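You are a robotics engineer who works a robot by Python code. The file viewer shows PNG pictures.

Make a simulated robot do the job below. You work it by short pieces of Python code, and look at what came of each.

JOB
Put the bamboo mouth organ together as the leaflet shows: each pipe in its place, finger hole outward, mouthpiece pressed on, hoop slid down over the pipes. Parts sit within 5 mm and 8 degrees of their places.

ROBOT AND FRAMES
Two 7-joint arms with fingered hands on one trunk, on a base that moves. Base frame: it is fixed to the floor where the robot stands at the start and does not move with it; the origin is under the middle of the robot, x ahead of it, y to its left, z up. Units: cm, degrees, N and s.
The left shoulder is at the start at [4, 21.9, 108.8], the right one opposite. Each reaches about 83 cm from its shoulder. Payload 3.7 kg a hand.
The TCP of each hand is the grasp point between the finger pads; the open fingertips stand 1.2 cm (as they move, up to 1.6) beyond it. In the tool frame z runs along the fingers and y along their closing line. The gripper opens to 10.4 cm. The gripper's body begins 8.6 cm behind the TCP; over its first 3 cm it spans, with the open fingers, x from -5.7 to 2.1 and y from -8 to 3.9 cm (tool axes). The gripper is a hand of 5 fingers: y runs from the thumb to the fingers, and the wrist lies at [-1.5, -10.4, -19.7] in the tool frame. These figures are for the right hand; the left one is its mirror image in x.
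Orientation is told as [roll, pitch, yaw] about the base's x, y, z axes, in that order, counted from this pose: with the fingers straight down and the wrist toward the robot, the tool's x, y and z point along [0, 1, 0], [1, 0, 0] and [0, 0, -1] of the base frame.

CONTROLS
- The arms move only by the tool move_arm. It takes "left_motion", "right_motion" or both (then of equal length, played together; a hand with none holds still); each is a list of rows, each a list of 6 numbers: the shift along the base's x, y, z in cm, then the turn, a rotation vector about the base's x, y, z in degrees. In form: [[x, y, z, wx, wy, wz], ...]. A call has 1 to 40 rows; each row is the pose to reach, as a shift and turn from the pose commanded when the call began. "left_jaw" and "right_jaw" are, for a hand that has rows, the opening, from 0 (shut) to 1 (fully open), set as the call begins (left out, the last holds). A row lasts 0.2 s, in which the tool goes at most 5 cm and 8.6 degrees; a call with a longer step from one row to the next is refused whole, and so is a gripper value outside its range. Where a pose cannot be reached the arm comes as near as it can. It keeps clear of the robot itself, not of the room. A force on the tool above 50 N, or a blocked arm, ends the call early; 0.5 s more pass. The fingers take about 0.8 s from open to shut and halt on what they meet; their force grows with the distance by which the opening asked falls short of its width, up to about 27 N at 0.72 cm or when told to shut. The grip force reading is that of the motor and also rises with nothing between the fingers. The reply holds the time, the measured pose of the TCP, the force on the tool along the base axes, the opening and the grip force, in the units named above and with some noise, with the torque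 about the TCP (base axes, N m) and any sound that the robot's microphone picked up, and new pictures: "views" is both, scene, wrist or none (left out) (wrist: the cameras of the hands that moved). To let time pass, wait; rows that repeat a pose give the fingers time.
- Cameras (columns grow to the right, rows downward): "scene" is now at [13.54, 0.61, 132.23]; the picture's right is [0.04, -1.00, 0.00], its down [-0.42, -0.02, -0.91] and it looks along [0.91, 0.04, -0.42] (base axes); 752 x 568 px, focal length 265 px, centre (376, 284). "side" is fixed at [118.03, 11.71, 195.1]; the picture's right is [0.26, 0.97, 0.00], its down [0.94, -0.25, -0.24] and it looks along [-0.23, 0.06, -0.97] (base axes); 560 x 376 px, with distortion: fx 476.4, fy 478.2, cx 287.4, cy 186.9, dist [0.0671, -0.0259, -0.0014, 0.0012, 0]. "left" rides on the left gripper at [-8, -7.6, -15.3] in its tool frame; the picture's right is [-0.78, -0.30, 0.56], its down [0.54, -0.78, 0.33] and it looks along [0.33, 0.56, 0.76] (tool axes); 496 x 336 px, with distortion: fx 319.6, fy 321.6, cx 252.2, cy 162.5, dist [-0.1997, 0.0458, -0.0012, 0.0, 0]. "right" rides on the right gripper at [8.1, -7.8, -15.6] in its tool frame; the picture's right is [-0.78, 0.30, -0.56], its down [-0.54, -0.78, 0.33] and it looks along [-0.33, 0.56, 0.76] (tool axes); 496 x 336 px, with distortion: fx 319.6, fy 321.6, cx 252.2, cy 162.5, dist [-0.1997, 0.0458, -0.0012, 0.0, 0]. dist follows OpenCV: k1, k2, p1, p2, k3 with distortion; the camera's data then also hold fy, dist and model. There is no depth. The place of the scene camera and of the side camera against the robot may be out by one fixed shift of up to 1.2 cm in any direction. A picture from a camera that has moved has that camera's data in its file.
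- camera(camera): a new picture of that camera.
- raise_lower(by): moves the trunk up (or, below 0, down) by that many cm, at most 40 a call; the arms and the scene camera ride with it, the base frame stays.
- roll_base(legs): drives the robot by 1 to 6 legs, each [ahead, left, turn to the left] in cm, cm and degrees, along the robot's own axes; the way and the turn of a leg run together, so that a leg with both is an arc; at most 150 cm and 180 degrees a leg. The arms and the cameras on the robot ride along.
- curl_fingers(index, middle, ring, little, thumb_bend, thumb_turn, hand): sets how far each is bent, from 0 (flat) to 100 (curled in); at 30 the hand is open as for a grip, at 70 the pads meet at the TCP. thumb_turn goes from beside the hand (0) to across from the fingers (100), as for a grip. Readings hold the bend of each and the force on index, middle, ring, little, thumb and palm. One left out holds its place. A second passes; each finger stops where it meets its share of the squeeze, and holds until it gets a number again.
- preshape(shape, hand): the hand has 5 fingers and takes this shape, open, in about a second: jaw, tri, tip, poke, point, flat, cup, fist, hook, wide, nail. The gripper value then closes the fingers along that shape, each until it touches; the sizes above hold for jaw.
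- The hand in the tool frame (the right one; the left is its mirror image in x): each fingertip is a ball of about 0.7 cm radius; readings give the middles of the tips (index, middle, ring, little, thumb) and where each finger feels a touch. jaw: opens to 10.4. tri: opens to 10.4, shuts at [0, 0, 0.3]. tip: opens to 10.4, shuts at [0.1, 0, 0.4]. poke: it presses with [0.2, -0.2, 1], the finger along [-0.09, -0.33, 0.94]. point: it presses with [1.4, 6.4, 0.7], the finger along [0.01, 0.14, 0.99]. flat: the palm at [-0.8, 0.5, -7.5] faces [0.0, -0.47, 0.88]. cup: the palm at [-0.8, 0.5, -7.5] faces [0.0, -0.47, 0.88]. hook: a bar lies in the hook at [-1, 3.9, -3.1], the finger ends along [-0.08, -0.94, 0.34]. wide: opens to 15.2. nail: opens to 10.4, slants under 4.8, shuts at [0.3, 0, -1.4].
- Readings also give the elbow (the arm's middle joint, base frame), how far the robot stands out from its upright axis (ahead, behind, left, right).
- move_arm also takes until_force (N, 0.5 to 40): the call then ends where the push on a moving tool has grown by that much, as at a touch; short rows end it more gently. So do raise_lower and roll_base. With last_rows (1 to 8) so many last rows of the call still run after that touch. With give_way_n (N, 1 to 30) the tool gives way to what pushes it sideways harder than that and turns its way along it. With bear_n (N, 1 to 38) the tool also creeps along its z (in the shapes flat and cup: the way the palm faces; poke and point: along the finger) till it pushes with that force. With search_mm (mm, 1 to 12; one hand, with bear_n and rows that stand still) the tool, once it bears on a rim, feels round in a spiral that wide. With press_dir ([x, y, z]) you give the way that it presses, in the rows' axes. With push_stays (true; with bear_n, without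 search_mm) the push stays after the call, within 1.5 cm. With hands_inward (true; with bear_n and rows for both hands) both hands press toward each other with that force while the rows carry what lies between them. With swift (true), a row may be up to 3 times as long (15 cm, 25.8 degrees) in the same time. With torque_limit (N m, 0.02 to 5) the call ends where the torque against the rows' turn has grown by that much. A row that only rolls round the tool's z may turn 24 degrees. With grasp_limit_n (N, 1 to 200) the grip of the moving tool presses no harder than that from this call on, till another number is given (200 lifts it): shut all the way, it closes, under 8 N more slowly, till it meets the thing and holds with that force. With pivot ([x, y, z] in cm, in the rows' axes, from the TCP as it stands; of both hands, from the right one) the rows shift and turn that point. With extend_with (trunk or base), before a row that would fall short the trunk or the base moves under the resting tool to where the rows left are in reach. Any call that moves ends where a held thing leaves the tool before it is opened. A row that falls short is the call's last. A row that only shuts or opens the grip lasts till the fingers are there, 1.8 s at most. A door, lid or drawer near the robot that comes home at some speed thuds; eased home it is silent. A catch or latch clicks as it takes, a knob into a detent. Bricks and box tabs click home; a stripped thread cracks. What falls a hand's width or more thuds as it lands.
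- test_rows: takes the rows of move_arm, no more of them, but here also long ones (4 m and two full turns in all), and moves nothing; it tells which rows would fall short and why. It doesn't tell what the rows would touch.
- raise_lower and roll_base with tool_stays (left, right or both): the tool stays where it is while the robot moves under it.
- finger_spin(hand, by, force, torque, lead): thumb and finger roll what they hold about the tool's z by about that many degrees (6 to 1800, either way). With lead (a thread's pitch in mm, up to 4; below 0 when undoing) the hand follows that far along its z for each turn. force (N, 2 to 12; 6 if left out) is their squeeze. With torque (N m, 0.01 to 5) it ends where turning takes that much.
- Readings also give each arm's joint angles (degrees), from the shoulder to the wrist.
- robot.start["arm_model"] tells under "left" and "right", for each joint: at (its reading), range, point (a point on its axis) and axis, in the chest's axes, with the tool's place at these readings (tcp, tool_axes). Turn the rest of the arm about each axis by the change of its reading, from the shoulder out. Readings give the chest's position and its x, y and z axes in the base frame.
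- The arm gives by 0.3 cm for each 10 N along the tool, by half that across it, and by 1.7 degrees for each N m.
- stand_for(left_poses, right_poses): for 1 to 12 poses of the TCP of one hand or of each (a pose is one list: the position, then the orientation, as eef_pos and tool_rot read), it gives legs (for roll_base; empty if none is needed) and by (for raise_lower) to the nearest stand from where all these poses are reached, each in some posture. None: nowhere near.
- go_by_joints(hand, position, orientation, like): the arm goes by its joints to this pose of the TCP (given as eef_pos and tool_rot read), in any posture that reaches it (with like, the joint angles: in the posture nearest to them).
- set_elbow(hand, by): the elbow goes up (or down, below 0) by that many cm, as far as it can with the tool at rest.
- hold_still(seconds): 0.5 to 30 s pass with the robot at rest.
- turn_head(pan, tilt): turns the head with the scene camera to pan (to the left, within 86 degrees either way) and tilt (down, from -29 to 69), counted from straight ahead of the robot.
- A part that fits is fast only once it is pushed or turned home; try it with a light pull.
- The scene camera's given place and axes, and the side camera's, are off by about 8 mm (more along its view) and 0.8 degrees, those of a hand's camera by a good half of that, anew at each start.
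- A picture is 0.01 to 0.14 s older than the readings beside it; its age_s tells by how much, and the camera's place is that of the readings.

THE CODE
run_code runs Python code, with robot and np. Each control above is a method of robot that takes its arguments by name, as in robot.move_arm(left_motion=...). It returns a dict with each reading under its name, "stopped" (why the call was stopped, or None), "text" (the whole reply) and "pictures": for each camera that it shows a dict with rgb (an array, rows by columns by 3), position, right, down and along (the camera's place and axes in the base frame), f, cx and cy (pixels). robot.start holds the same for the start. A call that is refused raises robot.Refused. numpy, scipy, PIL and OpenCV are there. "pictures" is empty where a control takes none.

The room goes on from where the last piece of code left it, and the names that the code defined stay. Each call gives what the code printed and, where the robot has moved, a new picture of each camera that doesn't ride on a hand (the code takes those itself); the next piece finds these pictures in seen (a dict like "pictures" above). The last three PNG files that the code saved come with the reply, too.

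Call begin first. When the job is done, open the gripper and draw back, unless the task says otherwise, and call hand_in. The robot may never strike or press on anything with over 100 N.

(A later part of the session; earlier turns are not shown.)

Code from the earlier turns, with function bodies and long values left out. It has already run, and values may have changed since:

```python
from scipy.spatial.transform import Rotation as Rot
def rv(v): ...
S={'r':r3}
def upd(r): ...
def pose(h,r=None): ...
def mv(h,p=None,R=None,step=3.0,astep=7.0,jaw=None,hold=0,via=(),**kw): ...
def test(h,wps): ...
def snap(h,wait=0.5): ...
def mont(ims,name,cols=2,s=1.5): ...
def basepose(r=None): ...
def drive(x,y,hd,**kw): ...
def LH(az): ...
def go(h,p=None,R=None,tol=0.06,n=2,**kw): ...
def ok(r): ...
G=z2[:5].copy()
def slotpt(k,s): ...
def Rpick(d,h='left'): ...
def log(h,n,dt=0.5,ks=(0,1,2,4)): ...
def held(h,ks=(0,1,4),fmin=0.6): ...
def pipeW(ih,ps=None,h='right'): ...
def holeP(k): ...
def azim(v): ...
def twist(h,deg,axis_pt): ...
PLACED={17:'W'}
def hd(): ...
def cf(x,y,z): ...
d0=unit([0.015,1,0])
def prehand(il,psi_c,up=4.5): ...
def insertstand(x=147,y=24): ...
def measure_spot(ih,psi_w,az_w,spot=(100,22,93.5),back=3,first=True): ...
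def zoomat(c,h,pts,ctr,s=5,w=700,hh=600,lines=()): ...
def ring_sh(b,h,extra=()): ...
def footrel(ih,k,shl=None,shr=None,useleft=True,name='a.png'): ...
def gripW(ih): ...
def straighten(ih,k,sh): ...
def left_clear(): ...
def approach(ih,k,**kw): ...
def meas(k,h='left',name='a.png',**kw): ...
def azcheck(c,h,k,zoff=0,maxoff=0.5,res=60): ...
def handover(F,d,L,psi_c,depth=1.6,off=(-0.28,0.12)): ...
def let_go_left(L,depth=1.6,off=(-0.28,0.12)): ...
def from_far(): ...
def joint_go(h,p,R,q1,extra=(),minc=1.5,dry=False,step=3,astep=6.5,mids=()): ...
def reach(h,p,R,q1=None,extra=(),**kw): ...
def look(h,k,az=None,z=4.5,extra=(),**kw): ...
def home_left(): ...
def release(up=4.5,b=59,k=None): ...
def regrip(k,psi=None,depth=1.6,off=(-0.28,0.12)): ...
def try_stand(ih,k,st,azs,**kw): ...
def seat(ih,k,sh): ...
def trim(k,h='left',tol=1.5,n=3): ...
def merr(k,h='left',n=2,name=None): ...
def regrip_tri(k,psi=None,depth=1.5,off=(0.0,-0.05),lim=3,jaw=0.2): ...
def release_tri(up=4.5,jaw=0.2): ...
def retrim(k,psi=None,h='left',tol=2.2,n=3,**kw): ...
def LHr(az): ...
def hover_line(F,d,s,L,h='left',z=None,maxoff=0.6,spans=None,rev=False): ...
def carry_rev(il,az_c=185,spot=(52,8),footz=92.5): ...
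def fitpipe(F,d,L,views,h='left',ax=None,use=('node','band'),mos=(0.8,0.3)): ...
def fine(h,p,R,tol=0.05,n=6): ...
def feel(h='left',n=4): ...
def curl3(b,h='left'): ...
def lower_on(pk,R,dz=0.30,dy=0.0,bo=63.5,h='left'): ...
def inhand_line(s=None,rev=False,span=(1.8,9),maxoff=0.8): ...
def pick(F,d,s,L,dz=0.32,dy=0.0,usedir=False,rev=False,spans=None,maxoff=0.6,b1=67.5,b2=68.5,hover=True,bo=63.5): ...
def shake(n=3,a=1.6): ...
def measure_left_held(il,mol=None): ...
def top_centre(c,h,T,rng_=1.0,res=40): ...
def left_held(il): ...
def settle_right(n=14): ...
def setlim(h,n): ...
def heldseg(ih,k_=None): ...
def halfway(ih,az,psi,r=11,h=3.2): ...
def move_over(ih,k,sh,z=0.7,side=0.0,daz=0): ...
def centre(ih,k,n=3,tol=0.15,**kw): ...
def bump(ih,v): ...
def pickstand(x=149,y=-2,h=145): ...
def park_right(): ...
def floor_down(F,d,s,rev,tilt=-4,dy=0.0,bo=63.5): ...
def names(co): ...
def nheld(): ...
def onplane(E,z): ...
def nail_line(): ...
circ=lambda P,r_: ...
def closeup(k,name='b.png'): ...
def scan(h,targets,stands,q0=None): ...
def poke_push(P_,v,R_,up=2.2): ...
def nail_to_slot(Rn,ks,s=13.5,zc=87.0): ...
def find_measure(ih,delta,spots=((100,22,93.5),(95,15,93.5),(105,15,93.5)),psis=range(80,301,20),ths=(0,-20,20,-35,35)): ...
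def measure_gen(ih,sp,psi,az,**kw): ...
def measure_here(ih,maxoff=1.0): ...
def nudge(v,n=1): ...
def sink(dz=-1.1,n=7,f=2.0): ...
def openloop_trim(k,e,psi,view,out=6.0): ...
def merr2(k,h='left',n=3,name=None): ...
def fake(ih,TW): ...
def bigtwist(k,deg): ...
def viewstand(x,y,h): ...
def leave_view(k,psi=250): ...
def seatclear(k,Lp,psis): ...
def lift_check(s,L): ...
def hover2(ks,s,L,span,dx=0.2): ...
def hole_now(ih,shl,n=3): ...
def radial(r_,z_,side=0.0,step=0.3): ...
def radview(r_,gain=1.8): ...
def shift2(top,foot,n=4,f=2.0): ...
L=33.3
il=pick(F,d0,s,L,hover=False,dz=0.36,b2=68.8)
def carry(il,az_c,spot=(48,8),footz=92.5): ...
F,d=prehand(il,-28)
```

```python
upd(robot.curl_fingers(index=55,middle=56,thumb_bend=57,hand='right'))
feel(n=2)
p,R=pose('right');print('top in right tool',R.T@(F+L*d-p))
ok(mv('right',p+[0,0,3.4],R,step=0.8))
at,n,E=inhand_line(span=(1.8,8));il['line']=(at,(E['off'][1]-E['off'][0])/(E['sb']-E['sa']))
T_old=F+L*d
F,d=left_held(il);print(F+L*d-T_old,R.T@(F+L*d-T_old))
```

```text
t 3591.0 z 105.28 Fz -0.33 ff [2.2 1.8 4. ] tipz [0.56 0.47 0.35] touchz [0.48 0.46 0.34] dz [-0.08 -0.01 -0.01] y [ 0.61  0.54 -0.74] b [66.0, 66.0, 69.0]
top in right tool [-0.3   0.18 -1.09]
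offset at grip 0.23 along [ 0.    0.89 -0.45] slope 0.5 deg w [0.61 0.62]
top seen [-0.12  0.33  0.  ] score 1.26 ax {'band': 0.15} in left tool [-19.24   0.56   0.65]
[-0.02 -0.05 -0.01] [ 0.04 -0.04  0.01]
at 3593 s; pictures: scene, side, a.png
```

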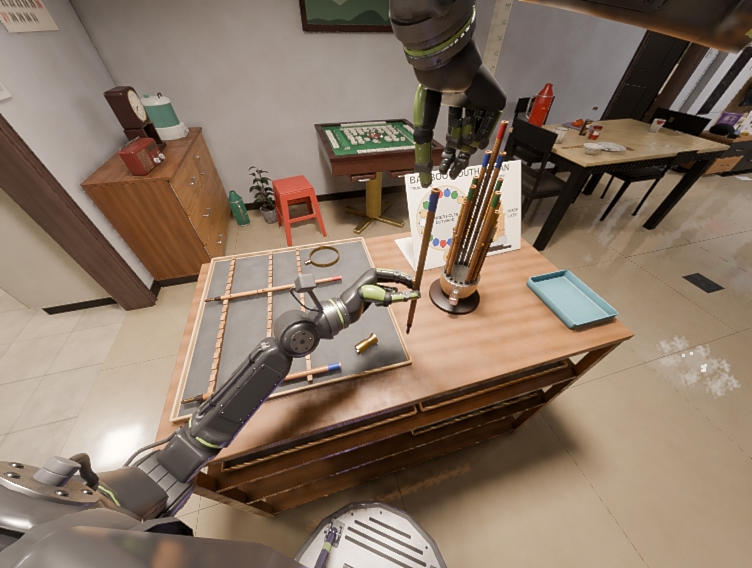

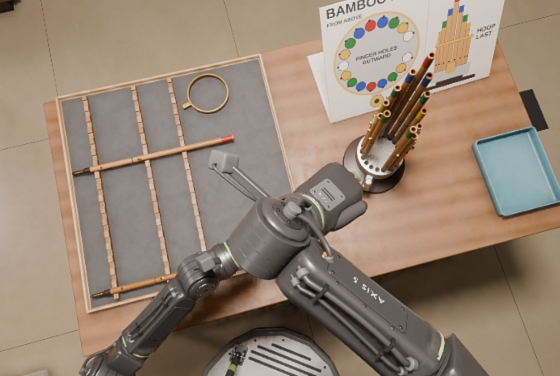

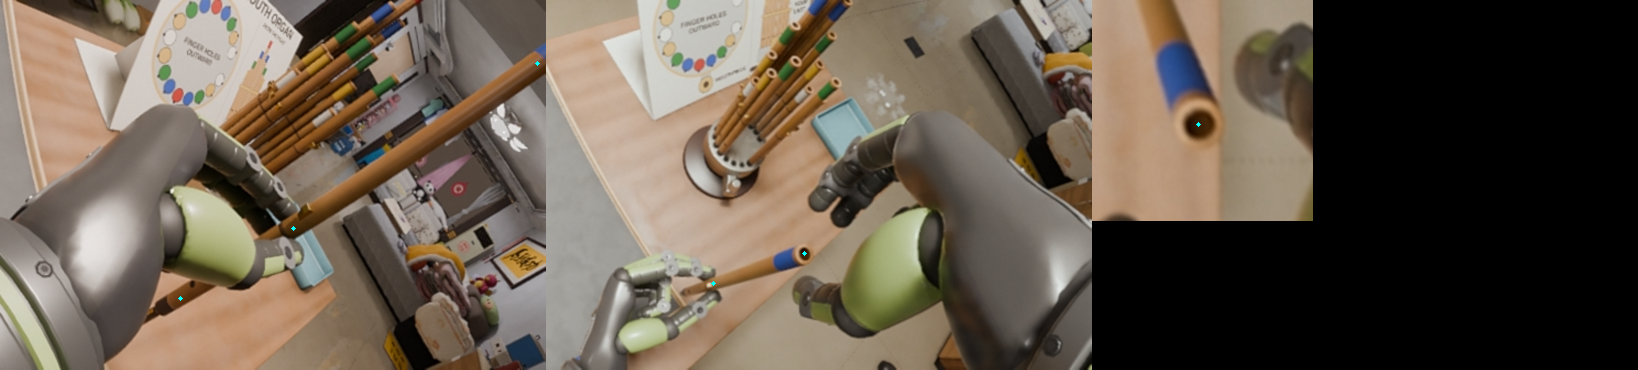

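```python
ih=handover(F,d,L,-28,off=(-0.08,0.12))
print(S['r']['left_elbow'],S['r']['left_contact_force'])
```

```text
3602.8 ff [4.7, 2.2, 0.0, 0.0, 5.5, 0.0] b [66, 68, 100, 100, 70, 100] tips [[1.08, 0.44], [0.9, 0.42], [-0.87, 0.35]] touch [[0.14, 0.72, 0.39], [-0.66, 0.63, 0.36], [-0.07, -0.32, 0.29]] g 5.8 o 0.69
3604.8 ff [4.8, 2.1, 0.1, 0.0, 5.5, 0.0] b [66, 68, 100, 100, 70, 100] tips [[1.08, 0.44], [0.9, 0.42], [-0.87, 0.35]] touch [[0.14, 0.72, 0.33], [-0.67, 0.67, 0.4], [-0.12, -0.26, 0.3]] g 6.1 o 0.69
3609.2 ff [4.5, 1.9, 0.0, 0.1, 5.1, 0.0] b [66, 69, 100, 100, 70, 100] tips [[1.16, 0.52], [0.9, 0.42], [-0.86, 0.27]] touch [[0.41, 0.81, 0.51], [-0.66, 0.66, 0.41], [0.03, -0.31, 0.32]] g 5.5 o 0.69
[120.94, -35.09, 99.21] [-1.1, 0.4, -0.2]
at 3609 s; pictures: scene, side
```

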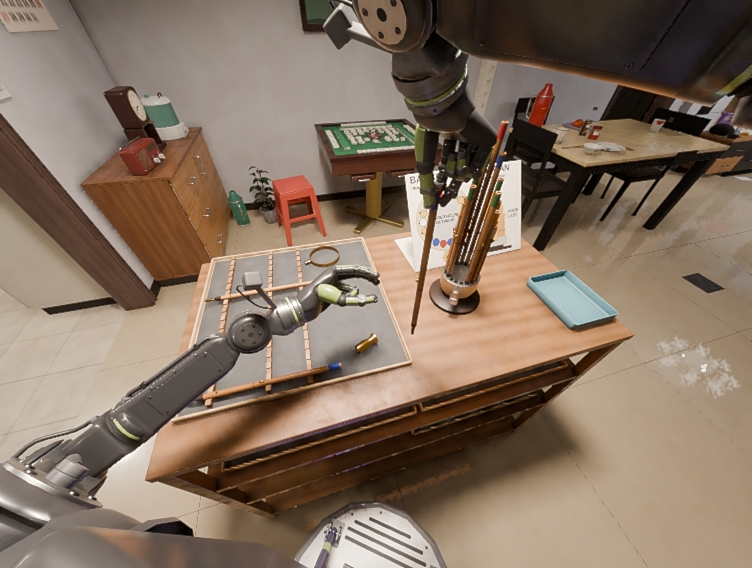

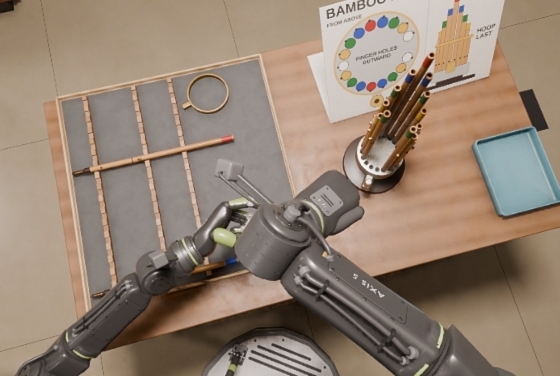

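```python
insertstand(147,24)
ih=measure_spot(ih,195,268,spot=(100,22,92))
print({a:np.round(ih[a],2) for a in ('F','d','u','tl')},S['r']['left_elbow'])
```

```text
[147.02  24.23 180.  ]
3614.3 ff [4.6, 2.0, 0.0, 0.0, 5.1, 0.0] b [66, 69, 100, 100, 70, 100] tips [[1.16, 0.52], [0.9, 0.42], [-0.86, 0.27]] touch [[0.31, 0.76, 0.51], [-0.73, 0.58, 0.39], [-0.1, -0.28, 0.29]] g 6.0 o 0.68
path clearance 3.9 margin 30
F [-0.91  0.59 32.17] d [   2.8   -0.4 -100. ] tl [ 0.1   0.01 -0.02] res [-0.8  0.6  0.2 -0.1  0.1  0.  -0.1 -0.2 -2.1 -0.1] LM [(14.3, 0.0), (4.3, 0.0), (14.3, 0.0), (4.3, 0.04)]
F [-1.16  0.72 32.19] d [  3.5  -0.8 -99.9] tl [ 0.04 -0.01 -0.02] res [-0.6  0.5  0.2 -0.1  0.1  0.  -0.1 -0.1 -2.2 -0.1] LM [(14.3, 0.0), (4.3, 0.0), (14.3, 0.0), (4.3, 0.03)]
hole az 317.3 th 35 s 6.92 c 0.95 delta 122.2
{'F': array([-1.16,  0.72, 32.19]), 'd': array([ 0.03, -0.01, -1.  ]), 'u': array([ 0.85, -0.53,  0.03]), 'tl': array([ 0.04, -0.01, -0.02])} [135.33, -11.72, 94.65]
at 3626 s; pictures: scene, side, a.png
```

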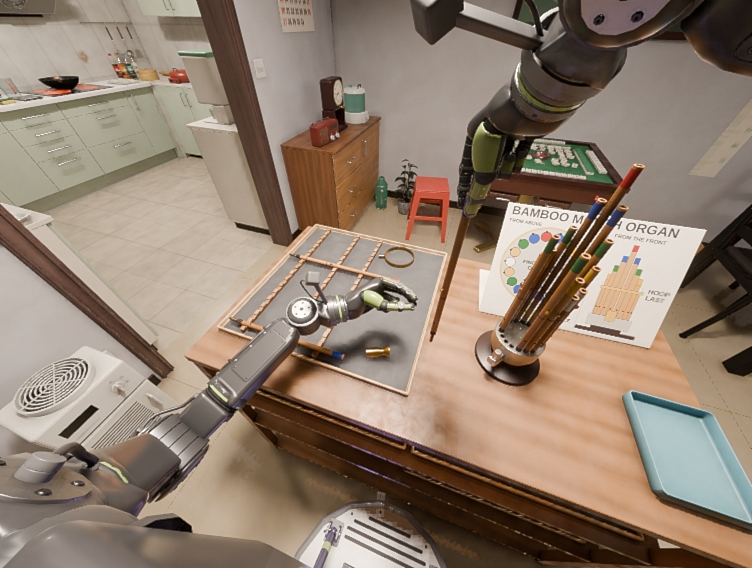

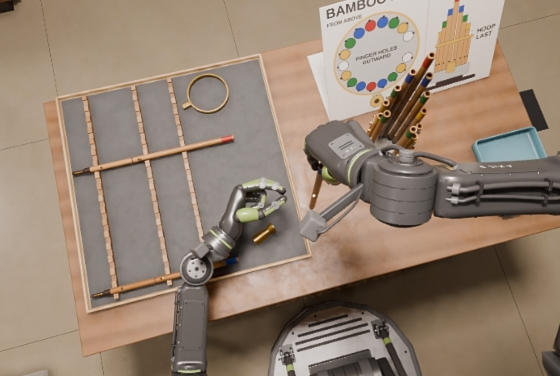

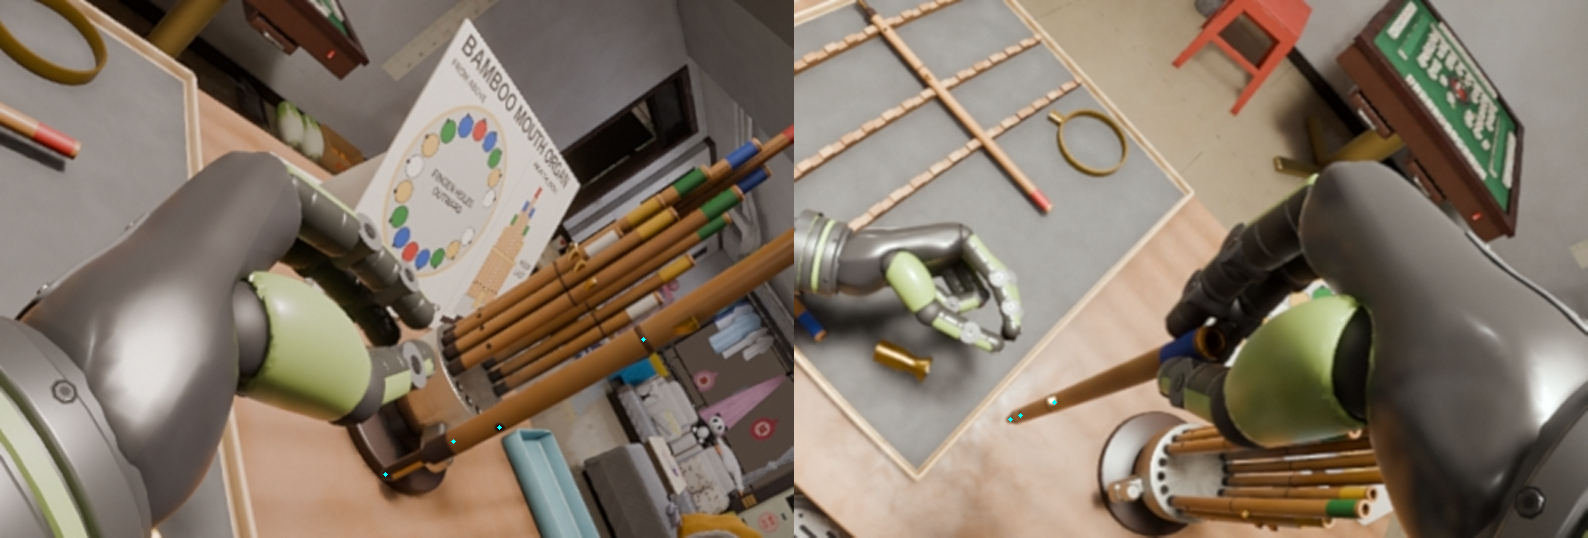

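```python
k=14;ih['ureal']=ih['u'].copy()
left_clear()
approach(ih,k,r_trav=10,h_trav=3.4,r_end=2.4,h_end=2.8)
print(pipeW(ih)[0]-holeP(k),azim(pose('right')[1][:,1]),S['r']['right_joint angles'])
ex=heldseg(ih,k)
x=look('left',k,295,z=3.0,extra=ex,els=(25,32),dists=(24,28),rolls=range(-120,121,20),uvs=((150,190),(70,200),(250,45)))
ih2,rel,sh=footrel(ih,k)
```

```text
seat clearance {'pipes': 1.9, 'chest': 24.6, 'leaflet': 31.2, 'table': 34.9}
path 5.8 32.40042761833867 every row is in reach
3631.9 ff [4.5, 1.9, 0.0, 0.1, 4.9, 0.0] b [66, 69, 100, 100, 70, 100] tips [[1.16, 0.52], [0.9, 0.42], [-0.86, 0.27]] touch [[0.33, 0.8, 0.31], [-0.7, 0.53, 0.46], [-0.1, -0.28, 0.39]] g 6.1 o 0.68
[ 2.11 -0.99  2.89] 210.4 [116.3, 42.4, -79.7, 93.5, 98.2, -82.0, 26.0]
path clearance 3.1 margin 38
look left 14 295 25 24 (70, 200) -40 [29.5, 15.4, -34.4, 86.2, 65.7, -26.5, -1.7]
rel [ 2.32 -0.93  2.71] moved [-0.01  0.08] shl [-0.07 -0.47] 3 shr [-0.22  0.06] 2 peg -0.02 sc 16.4 lean [ 0.05 -0.12]
at 3636 s; pictures: scene, side, a.png
```

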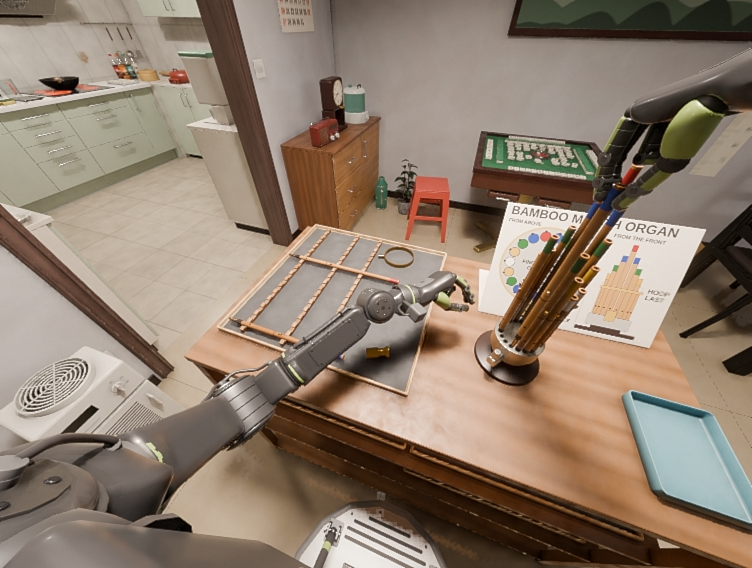

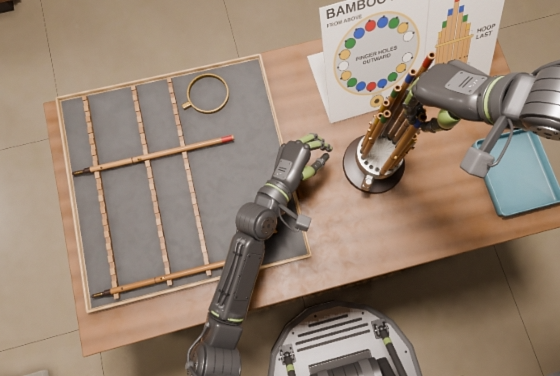

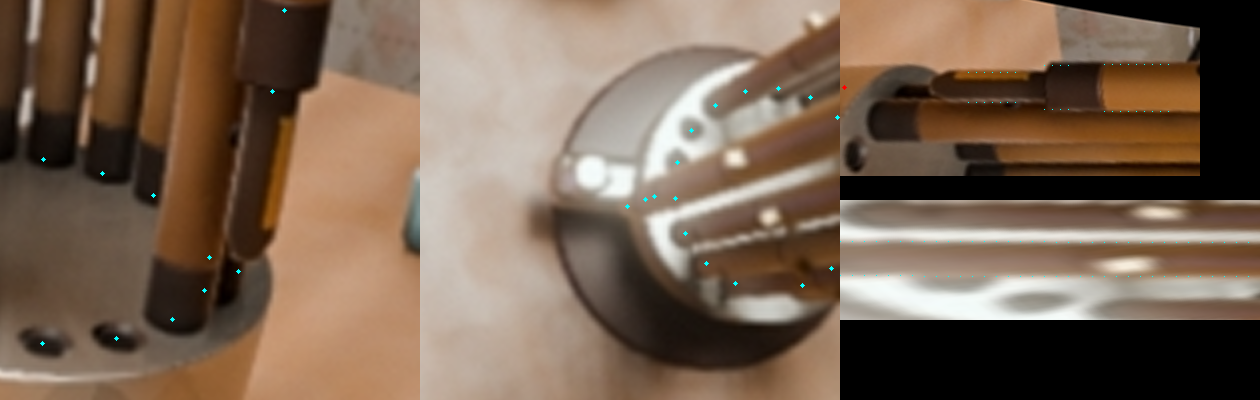

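```python
ih=ih2
move_over(ih,k,sh,z=0.8,side=-0.3)
ih,rel,sh=centre(ih,k);closeup(k)
```

```text
rel [0.15 0.31 0.84] moved [0.32 0.16] shl [-0.07 -0.45] 3 shr [-0.13  0.01] 3 peg -0.33 sc 11.2 lean [-0.66 -0.38]
rel [ 0.13 -0.22  0.88] moved [-0.01 -0.41] shl [-0.08 -0.45] 3 shr [-0.12 -0.11] 3 peg 0.17 sc 10.4 lean [-0.64  0.36]
rel [-0.49  0.04  0.84] moved [-0.51  0.3 ] shl [-0.08 -0.43] 3 shr [-0.09  0.01] 3 peg 0.30 sc 11.4 lean [ 0.27 -0.18]
rel [ 0.26 -0.05  0.96] moved [ 0.48 -0.05] shl [-0.08 -0.46] 3 shr [-0.02  0.01] 3 peg -0.38 sc 9.6 lean [-0.6  -0.08]
at 3645 s; pictures: scene, side, a.png, b.png
```

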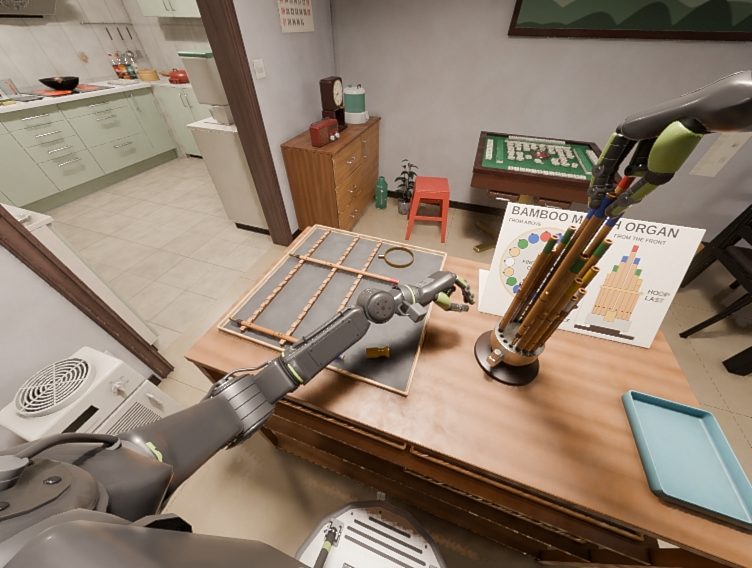

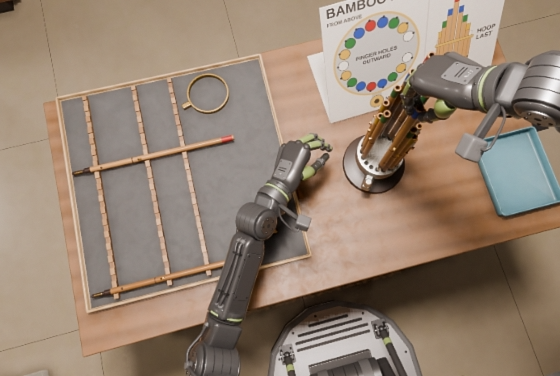

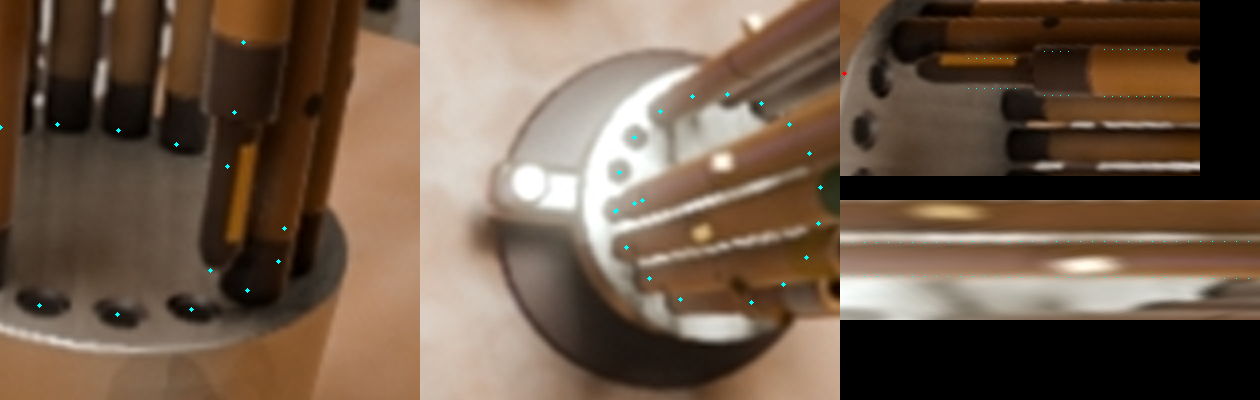

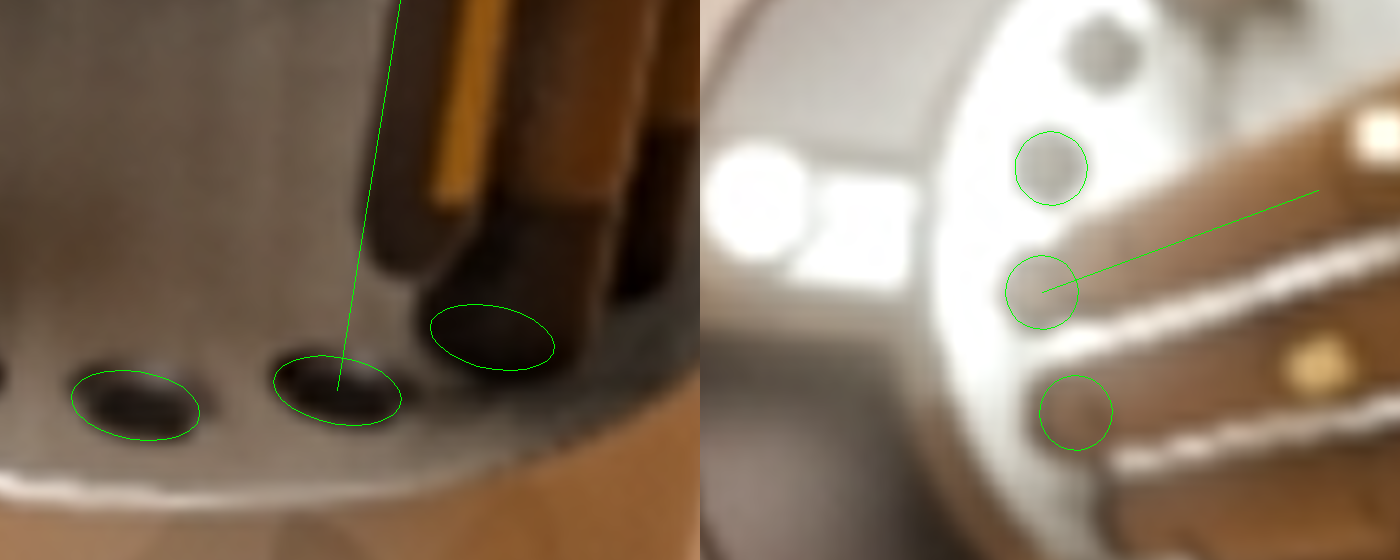

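```python
ims=[]
for i in range(4):
    upd(robot.hold_still(seconds=0.7));log('right',1,ks=(0,1,4))
    a=snap('left');shl,_=ring_sh(a,'left')
    ims.append(zoomat(a,'left',[],holeP(k)+shl+[0,0,1.2],s=7,w=340,hh=420,lines=[[holeP(k)+shl+[0,0,z_] for z_ in (0,4)]]))
mont(ims,'a.png',4,1)
```

```text
3646.0 ff [4.5, 1.9, 0.0, 0.0, 5.1, 0.1] b [66, 69, 100, 100, 70, 100] tips [[1.16, 0.52], [0.9, 0.42], [-0.86, 0.27]] touch [[0.25, 0.85, 0.39], [-0.7, 0.58, 0.38], [-0.19, -0.26, 0.32]] g 6.0 o 0.68
3647.8 ff [4.4, 1.9, 0.0, 0.0, 5.0, 0.0] b [66, 69, 100, 100, 70, 100] tips [[1.16, 0.52], [0.9, 0.42], [-0.86, 0.27]] touch [[0.3, 0.85, 0.44], [-0.7, 0.57, 0.34], [-0.14, -0.33, 0.35]] g 5.6 o 0.68
3649.5 ff [4.6, 2.0, 0.1, 0.0, 5.0, 0.0] b [66, 69, 100, 100, 70, 100] tips [[1.16, 0.52], [0.9, 0.42], [-0.86, 0.27]] touch [[0.31, 0.79, 0.43], [-0.69, 0.58, 0.46], [-0.04, -0.26, 0.27]] g 5.7 o 0.68
3651.2 ff [4.5, 2.1, 0.1, 0.0, 5.0, 0.0] b [66, 69, 100, 100, 70, 100] tips [[1.16, 0.52], [0.9, 0.42], [-0.86, 0.27]] touch [[0.27, 0.73, 0.4], [-0.69, 0.59, 0.37], [-0.11, -0.27, 0.28]] g 5.5 o 0.68
at 3652 s; pictures: scene, side, a.png
```

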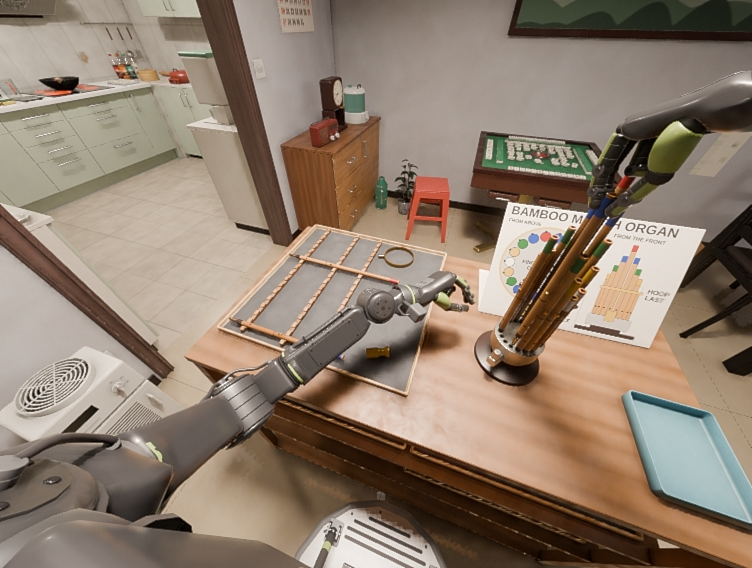

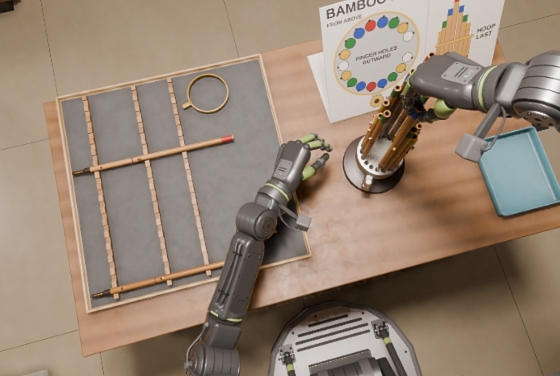

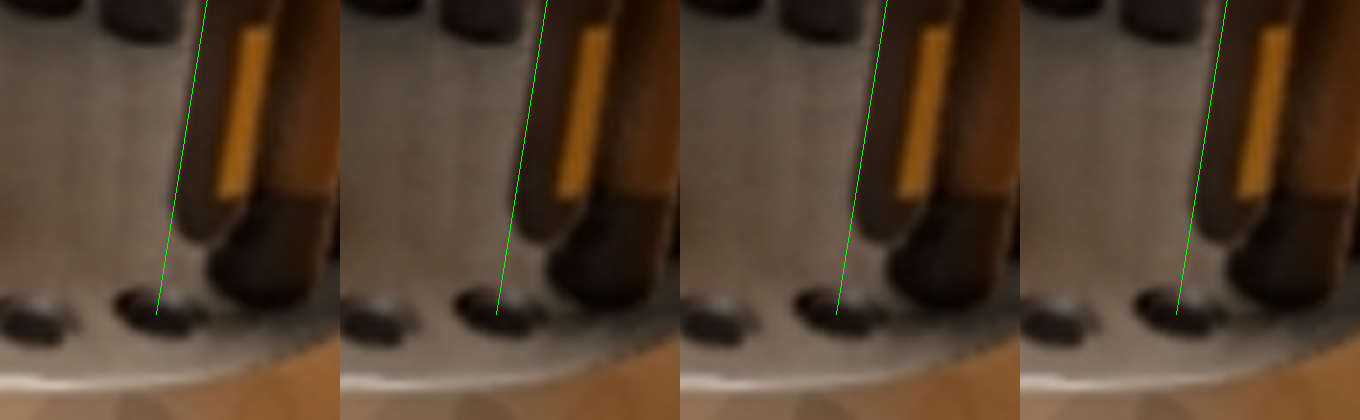

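```python
nudge([-0.40,0.13,-0.35]);closeup(k)
```

```text
None [-0.24  0.1   0.5 ]
at 3653 s; pictures: scene, side, b.png
```

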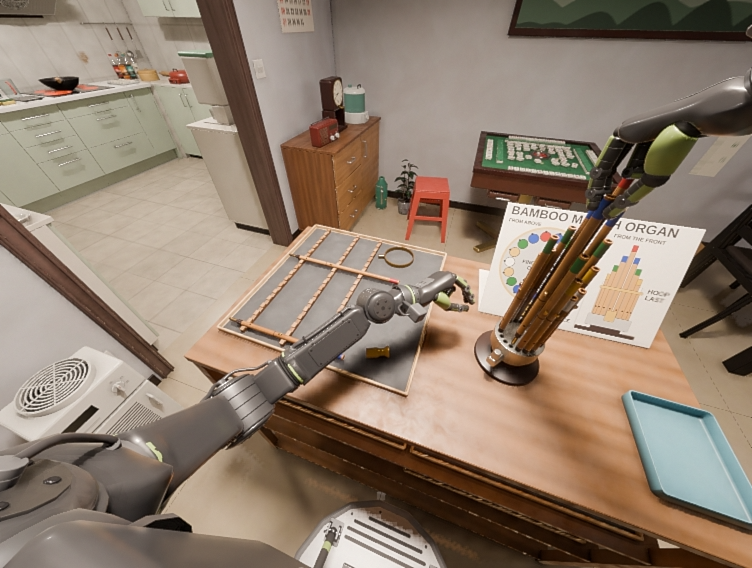

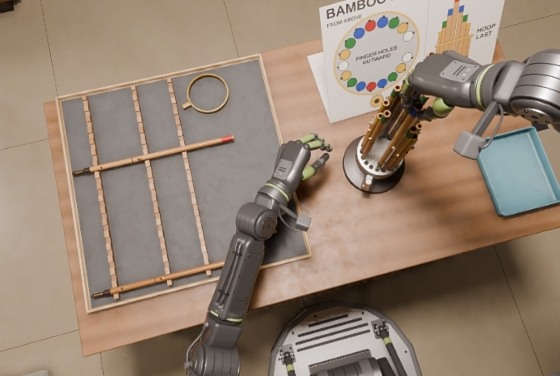

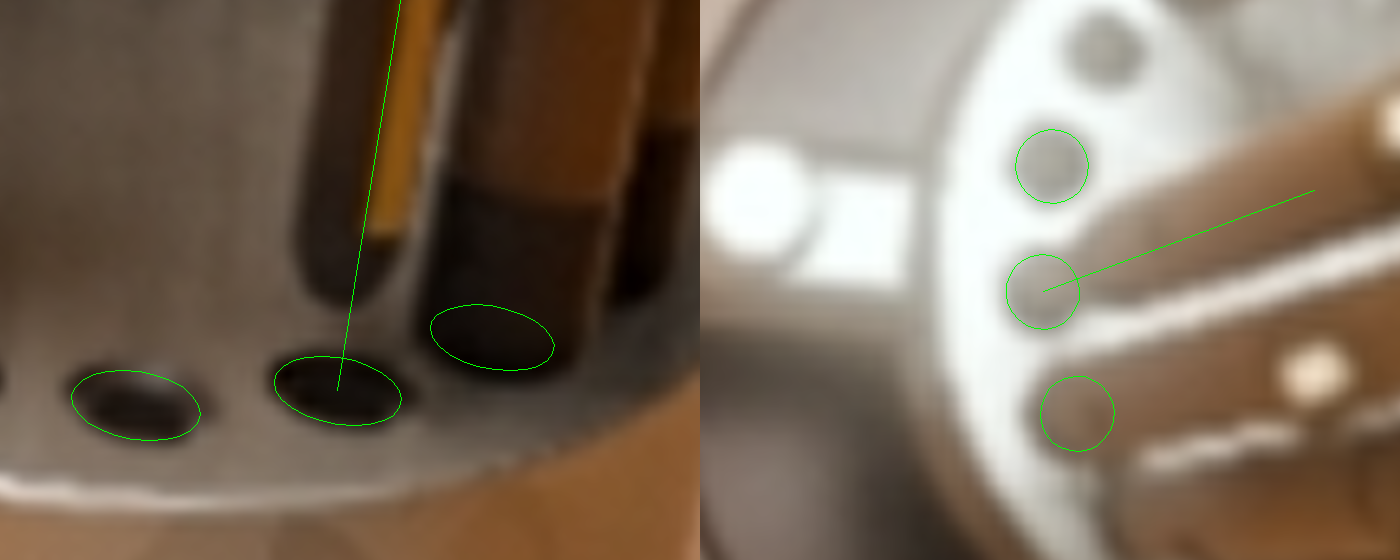

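```python
nudge([0.04,0.10,-0.2]);closeup(k,'a.png')
r=sink(-1.4,10);closeup(k)
```

```text
None [-0.14  0.22  0.16]
None [-0.07  0.27 -1.  ] [4.5, 2.0, 0.1, 0.1, 5.0, 0.0]
at 3658 s; pictures: scene, side, a.png, b.png
```

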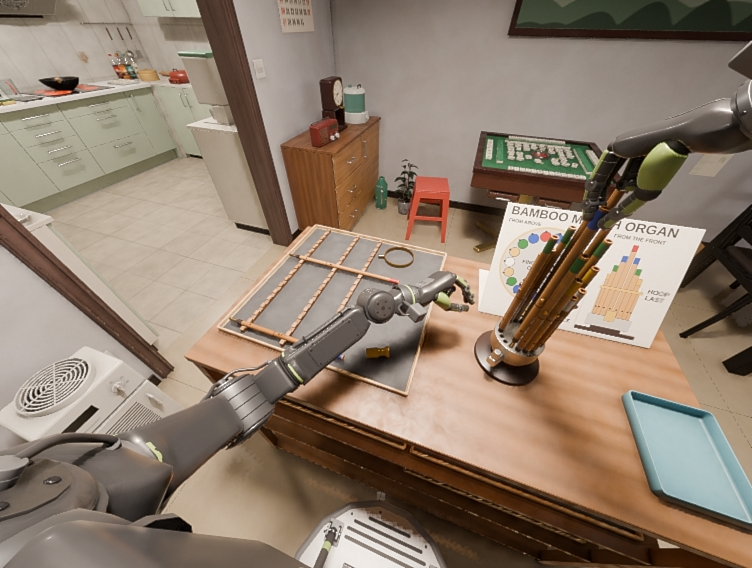

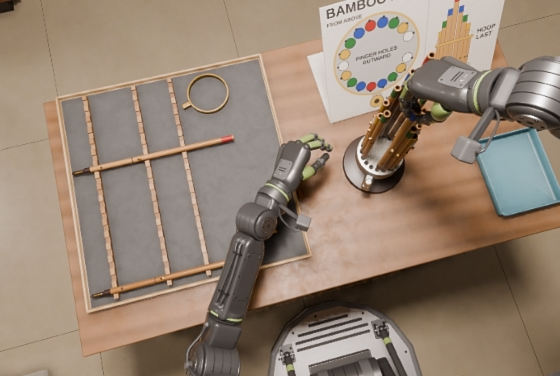

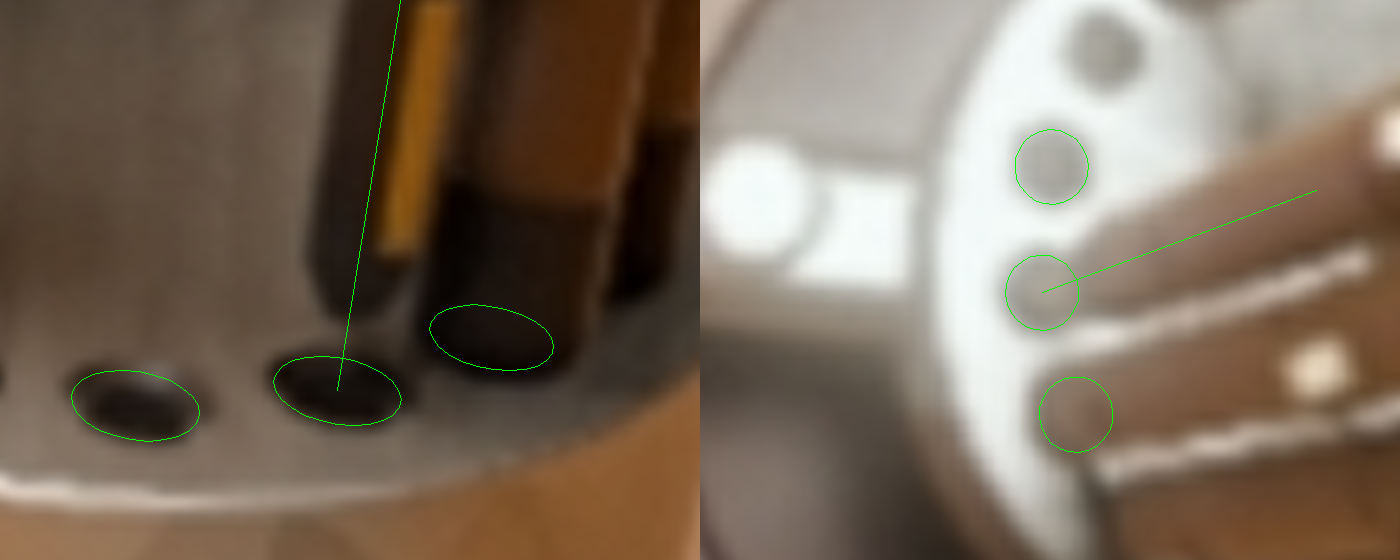

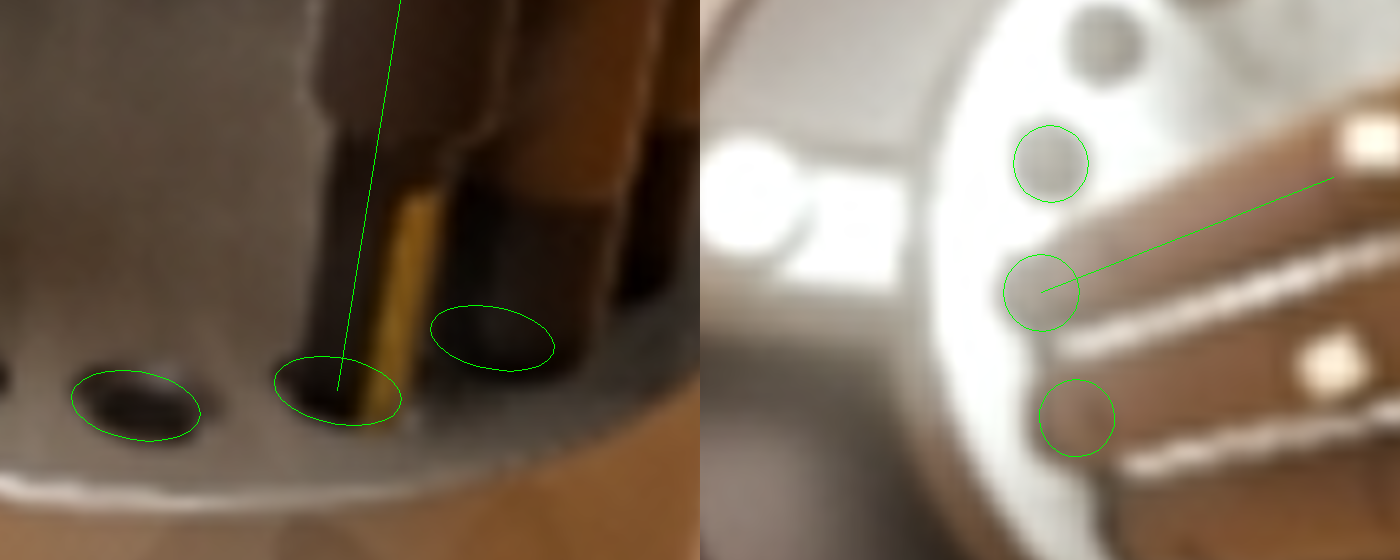

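```python
print(gripW(ih)-holeP(k),straighten(ih,k,sh))
v=straighten(ih,k,sh);nudge([v[0],v[1],-0.6])
r=sink(-1.9,12,2.0)
if not r['stopped']: r=sink(-0.5,5,1.8)
PLACED[14]='B'
x=look('left',k,326,z=6,els=(20,28),dists=(24,28),rolls=range(-120,121,20),uvs=((150,190),(70,200),(250,45)))
e=merr2(k,name='a.png')
```

```text
[-0.39  0.24 30.84] [ 0.37 -0.23]
None [ 0.33 -0.09 -1.75]
stopped in row 12 (right hand): the force on the tool changed by as much as was asked; the commanded pose now lies on the row's line, as far along as the tool got [ 0.45 -0.02 -3.1 ] [4.7, 2.1, 0.0, 0.1, 5.3, 0.0]
path clearance 3.6 margin 26
look left 14 326 20 24 (70, 200) 0 [14.5, 3.4, -30.0, 113.6, 4.6, -31.3, 5.5]
  err 14 edge [5.5 5.8 6.3] collar [1.3 1.5 2.1]
at 3665 s; pictures: scene, side, a.png
```

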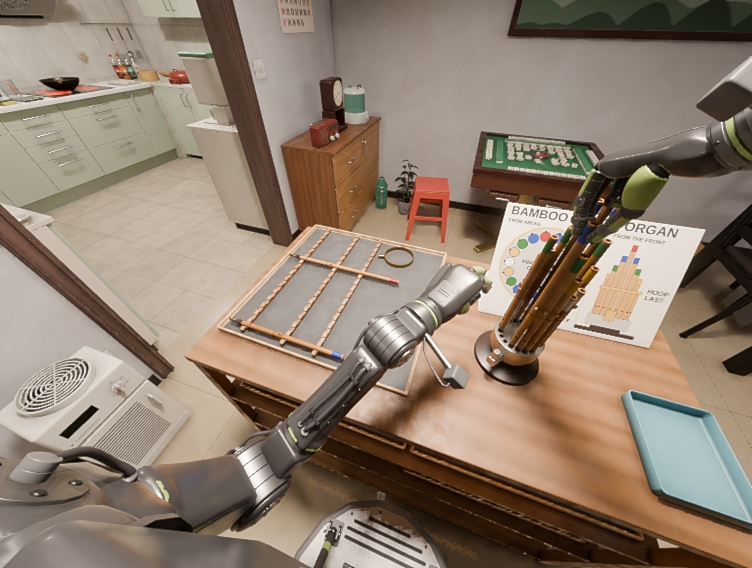

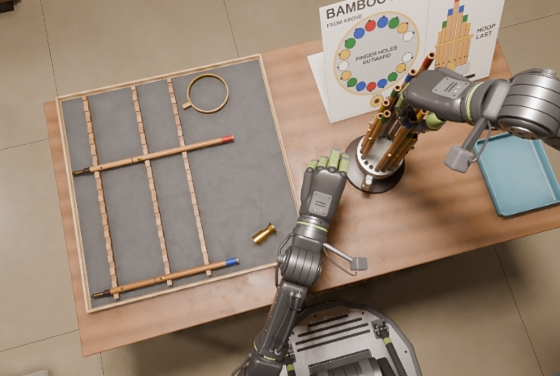

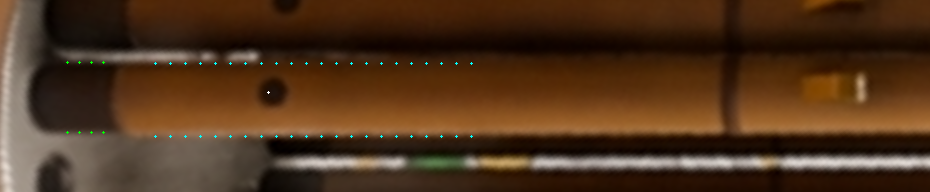

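```python
nudge([0,0,0.06]);twist('right',-2.5,holeP(k));merr2(k)
release_tri(4.5,0.2)
e=merr2(k,name='a.png');e15=merr2(15,name='b.png')
```

```text
None [ 0.32 -0.04 -3.19]
  err 14 edge [4.4 4.6 4.6] collar [-1.2 -1.  -1. ]
  err 14 edge [5.3 5.5 5.4] collar [-0.3 -0.6 -0.6]
  err 15 edge [-5.6 -6.  -5.7] collar [0.7 0.8 0.5]
at 3675 s; pictures: scene, side, a.png, b.png
```

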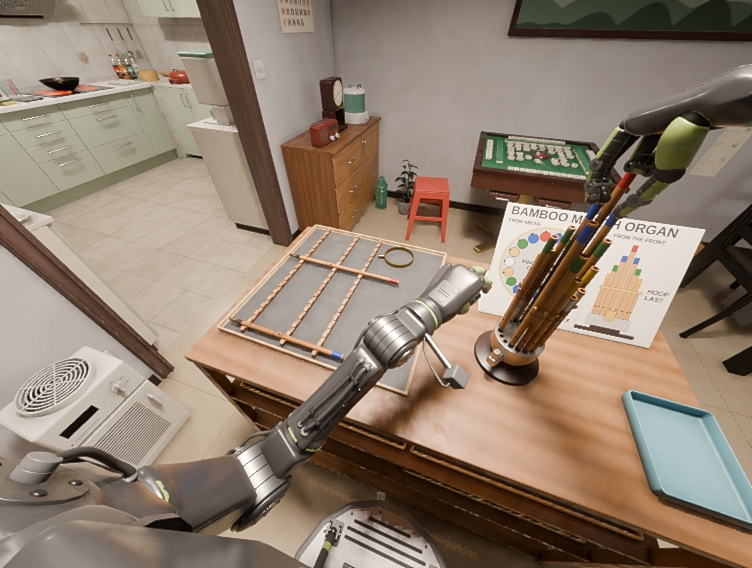

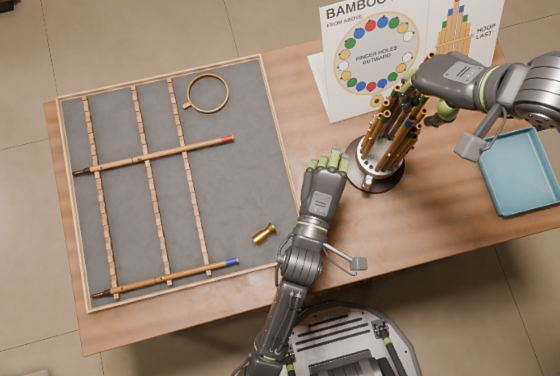

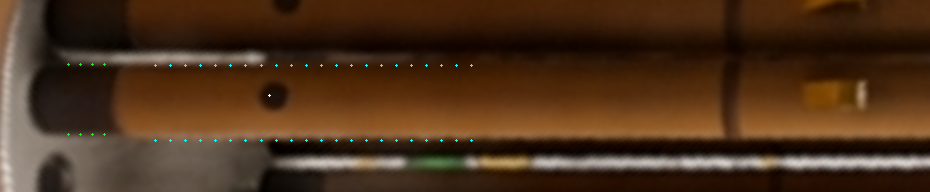

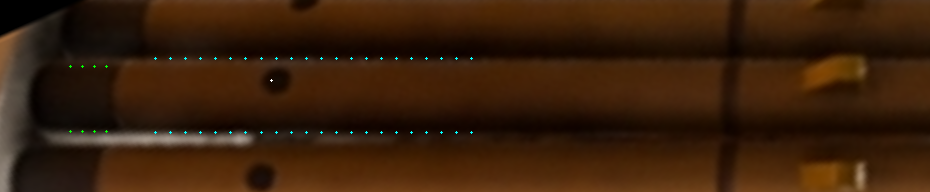

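```python
seatclear(12,33.3,range(130,221,10))
park_right();left_clear();home_left();pickstand(149.7,-2,145)
setlim('left',5);curl3(63.5)
L=33.3;s=14.2;pk=slotpt(16,s);R=Rpick(d0,'left')
t=test('left',[(pk+[-2,2,9],R),(pk+[0,0,3.2],R),(pk,R)])['text'].split('\n')[0];print(t,pk)
```

```text
130 0.5; 140 0.6; 150 0.8; 160 0.9; 170 1.1; 180 0.7; 190 0.3; 200 -0.0; 210 -0.3; 220 -0.6; 
path clearance 6.0 margin 20
path clearance 7.7 margin 9
[149.43  -1.07 146.2 ]
left hand would fall short: row 1 (row 1: joint 4 at its end (1 is at the shoulder); short by 0.8 cm and 1.0 degrees; another posture of the arm reaches the last pose; with extend_with the robot looks for a place from which the rows are in reach) [105.38 -15.68  84.2 ]
at 3691 s; pictures: scene, side
```

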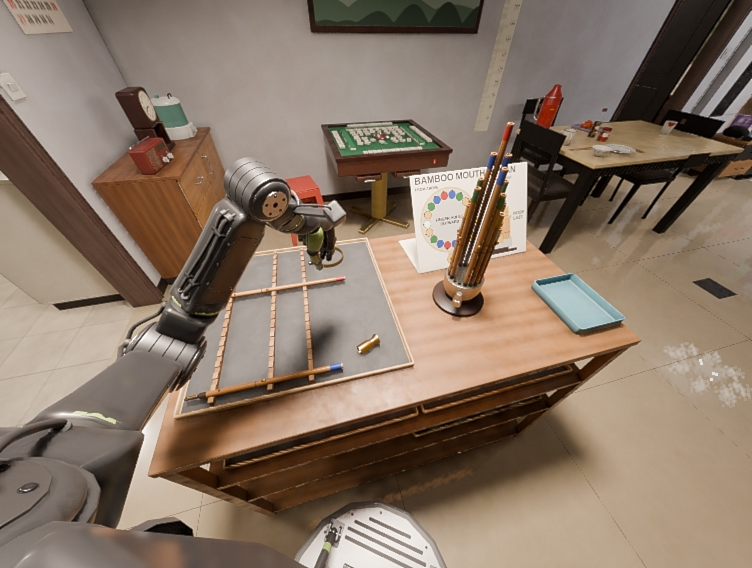

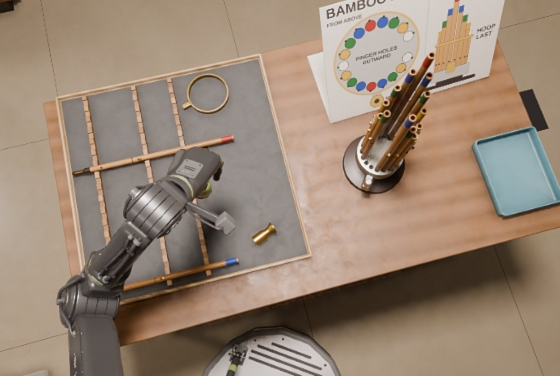

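```python
drive(155.5,0,146);print(basepose(),S['r']['left_elbow'])
t=test('left',[(pk+[-2,2,9],R),(pk+[0,0,3.2],R),(pk,R)])['text'].split('\n')[0];print(t);assert t.startswith('every')
ok(go('left',pk+[0,0,3.2],R,via=[(pk+[-2,2,9],R)],tol=0.1))
F=hover2(16,s,L,(18.5,25));print(S['r']['left_joint angles'],S['r']['left_elbow'])
```

```text
[155.35  -0.4  146.4 ] [114.54, -21.87, 104.25]
every row is in reach
hover: lateral [0.29 0.27] w [0.65 0.64] axial 0.32 {'band': 0.32} dir [0.02 1.   0.  ]
offset [-0.1   0.33  0.  ] node -0.4099999999999995 {'node': -0.43}
[-23.5, 40.8, 16.7, 131.3, 19.0, -82.5, 46.7] [134.97, -38.13, 99.71]
at 3698 s; pictures: scene, side, a.png
```

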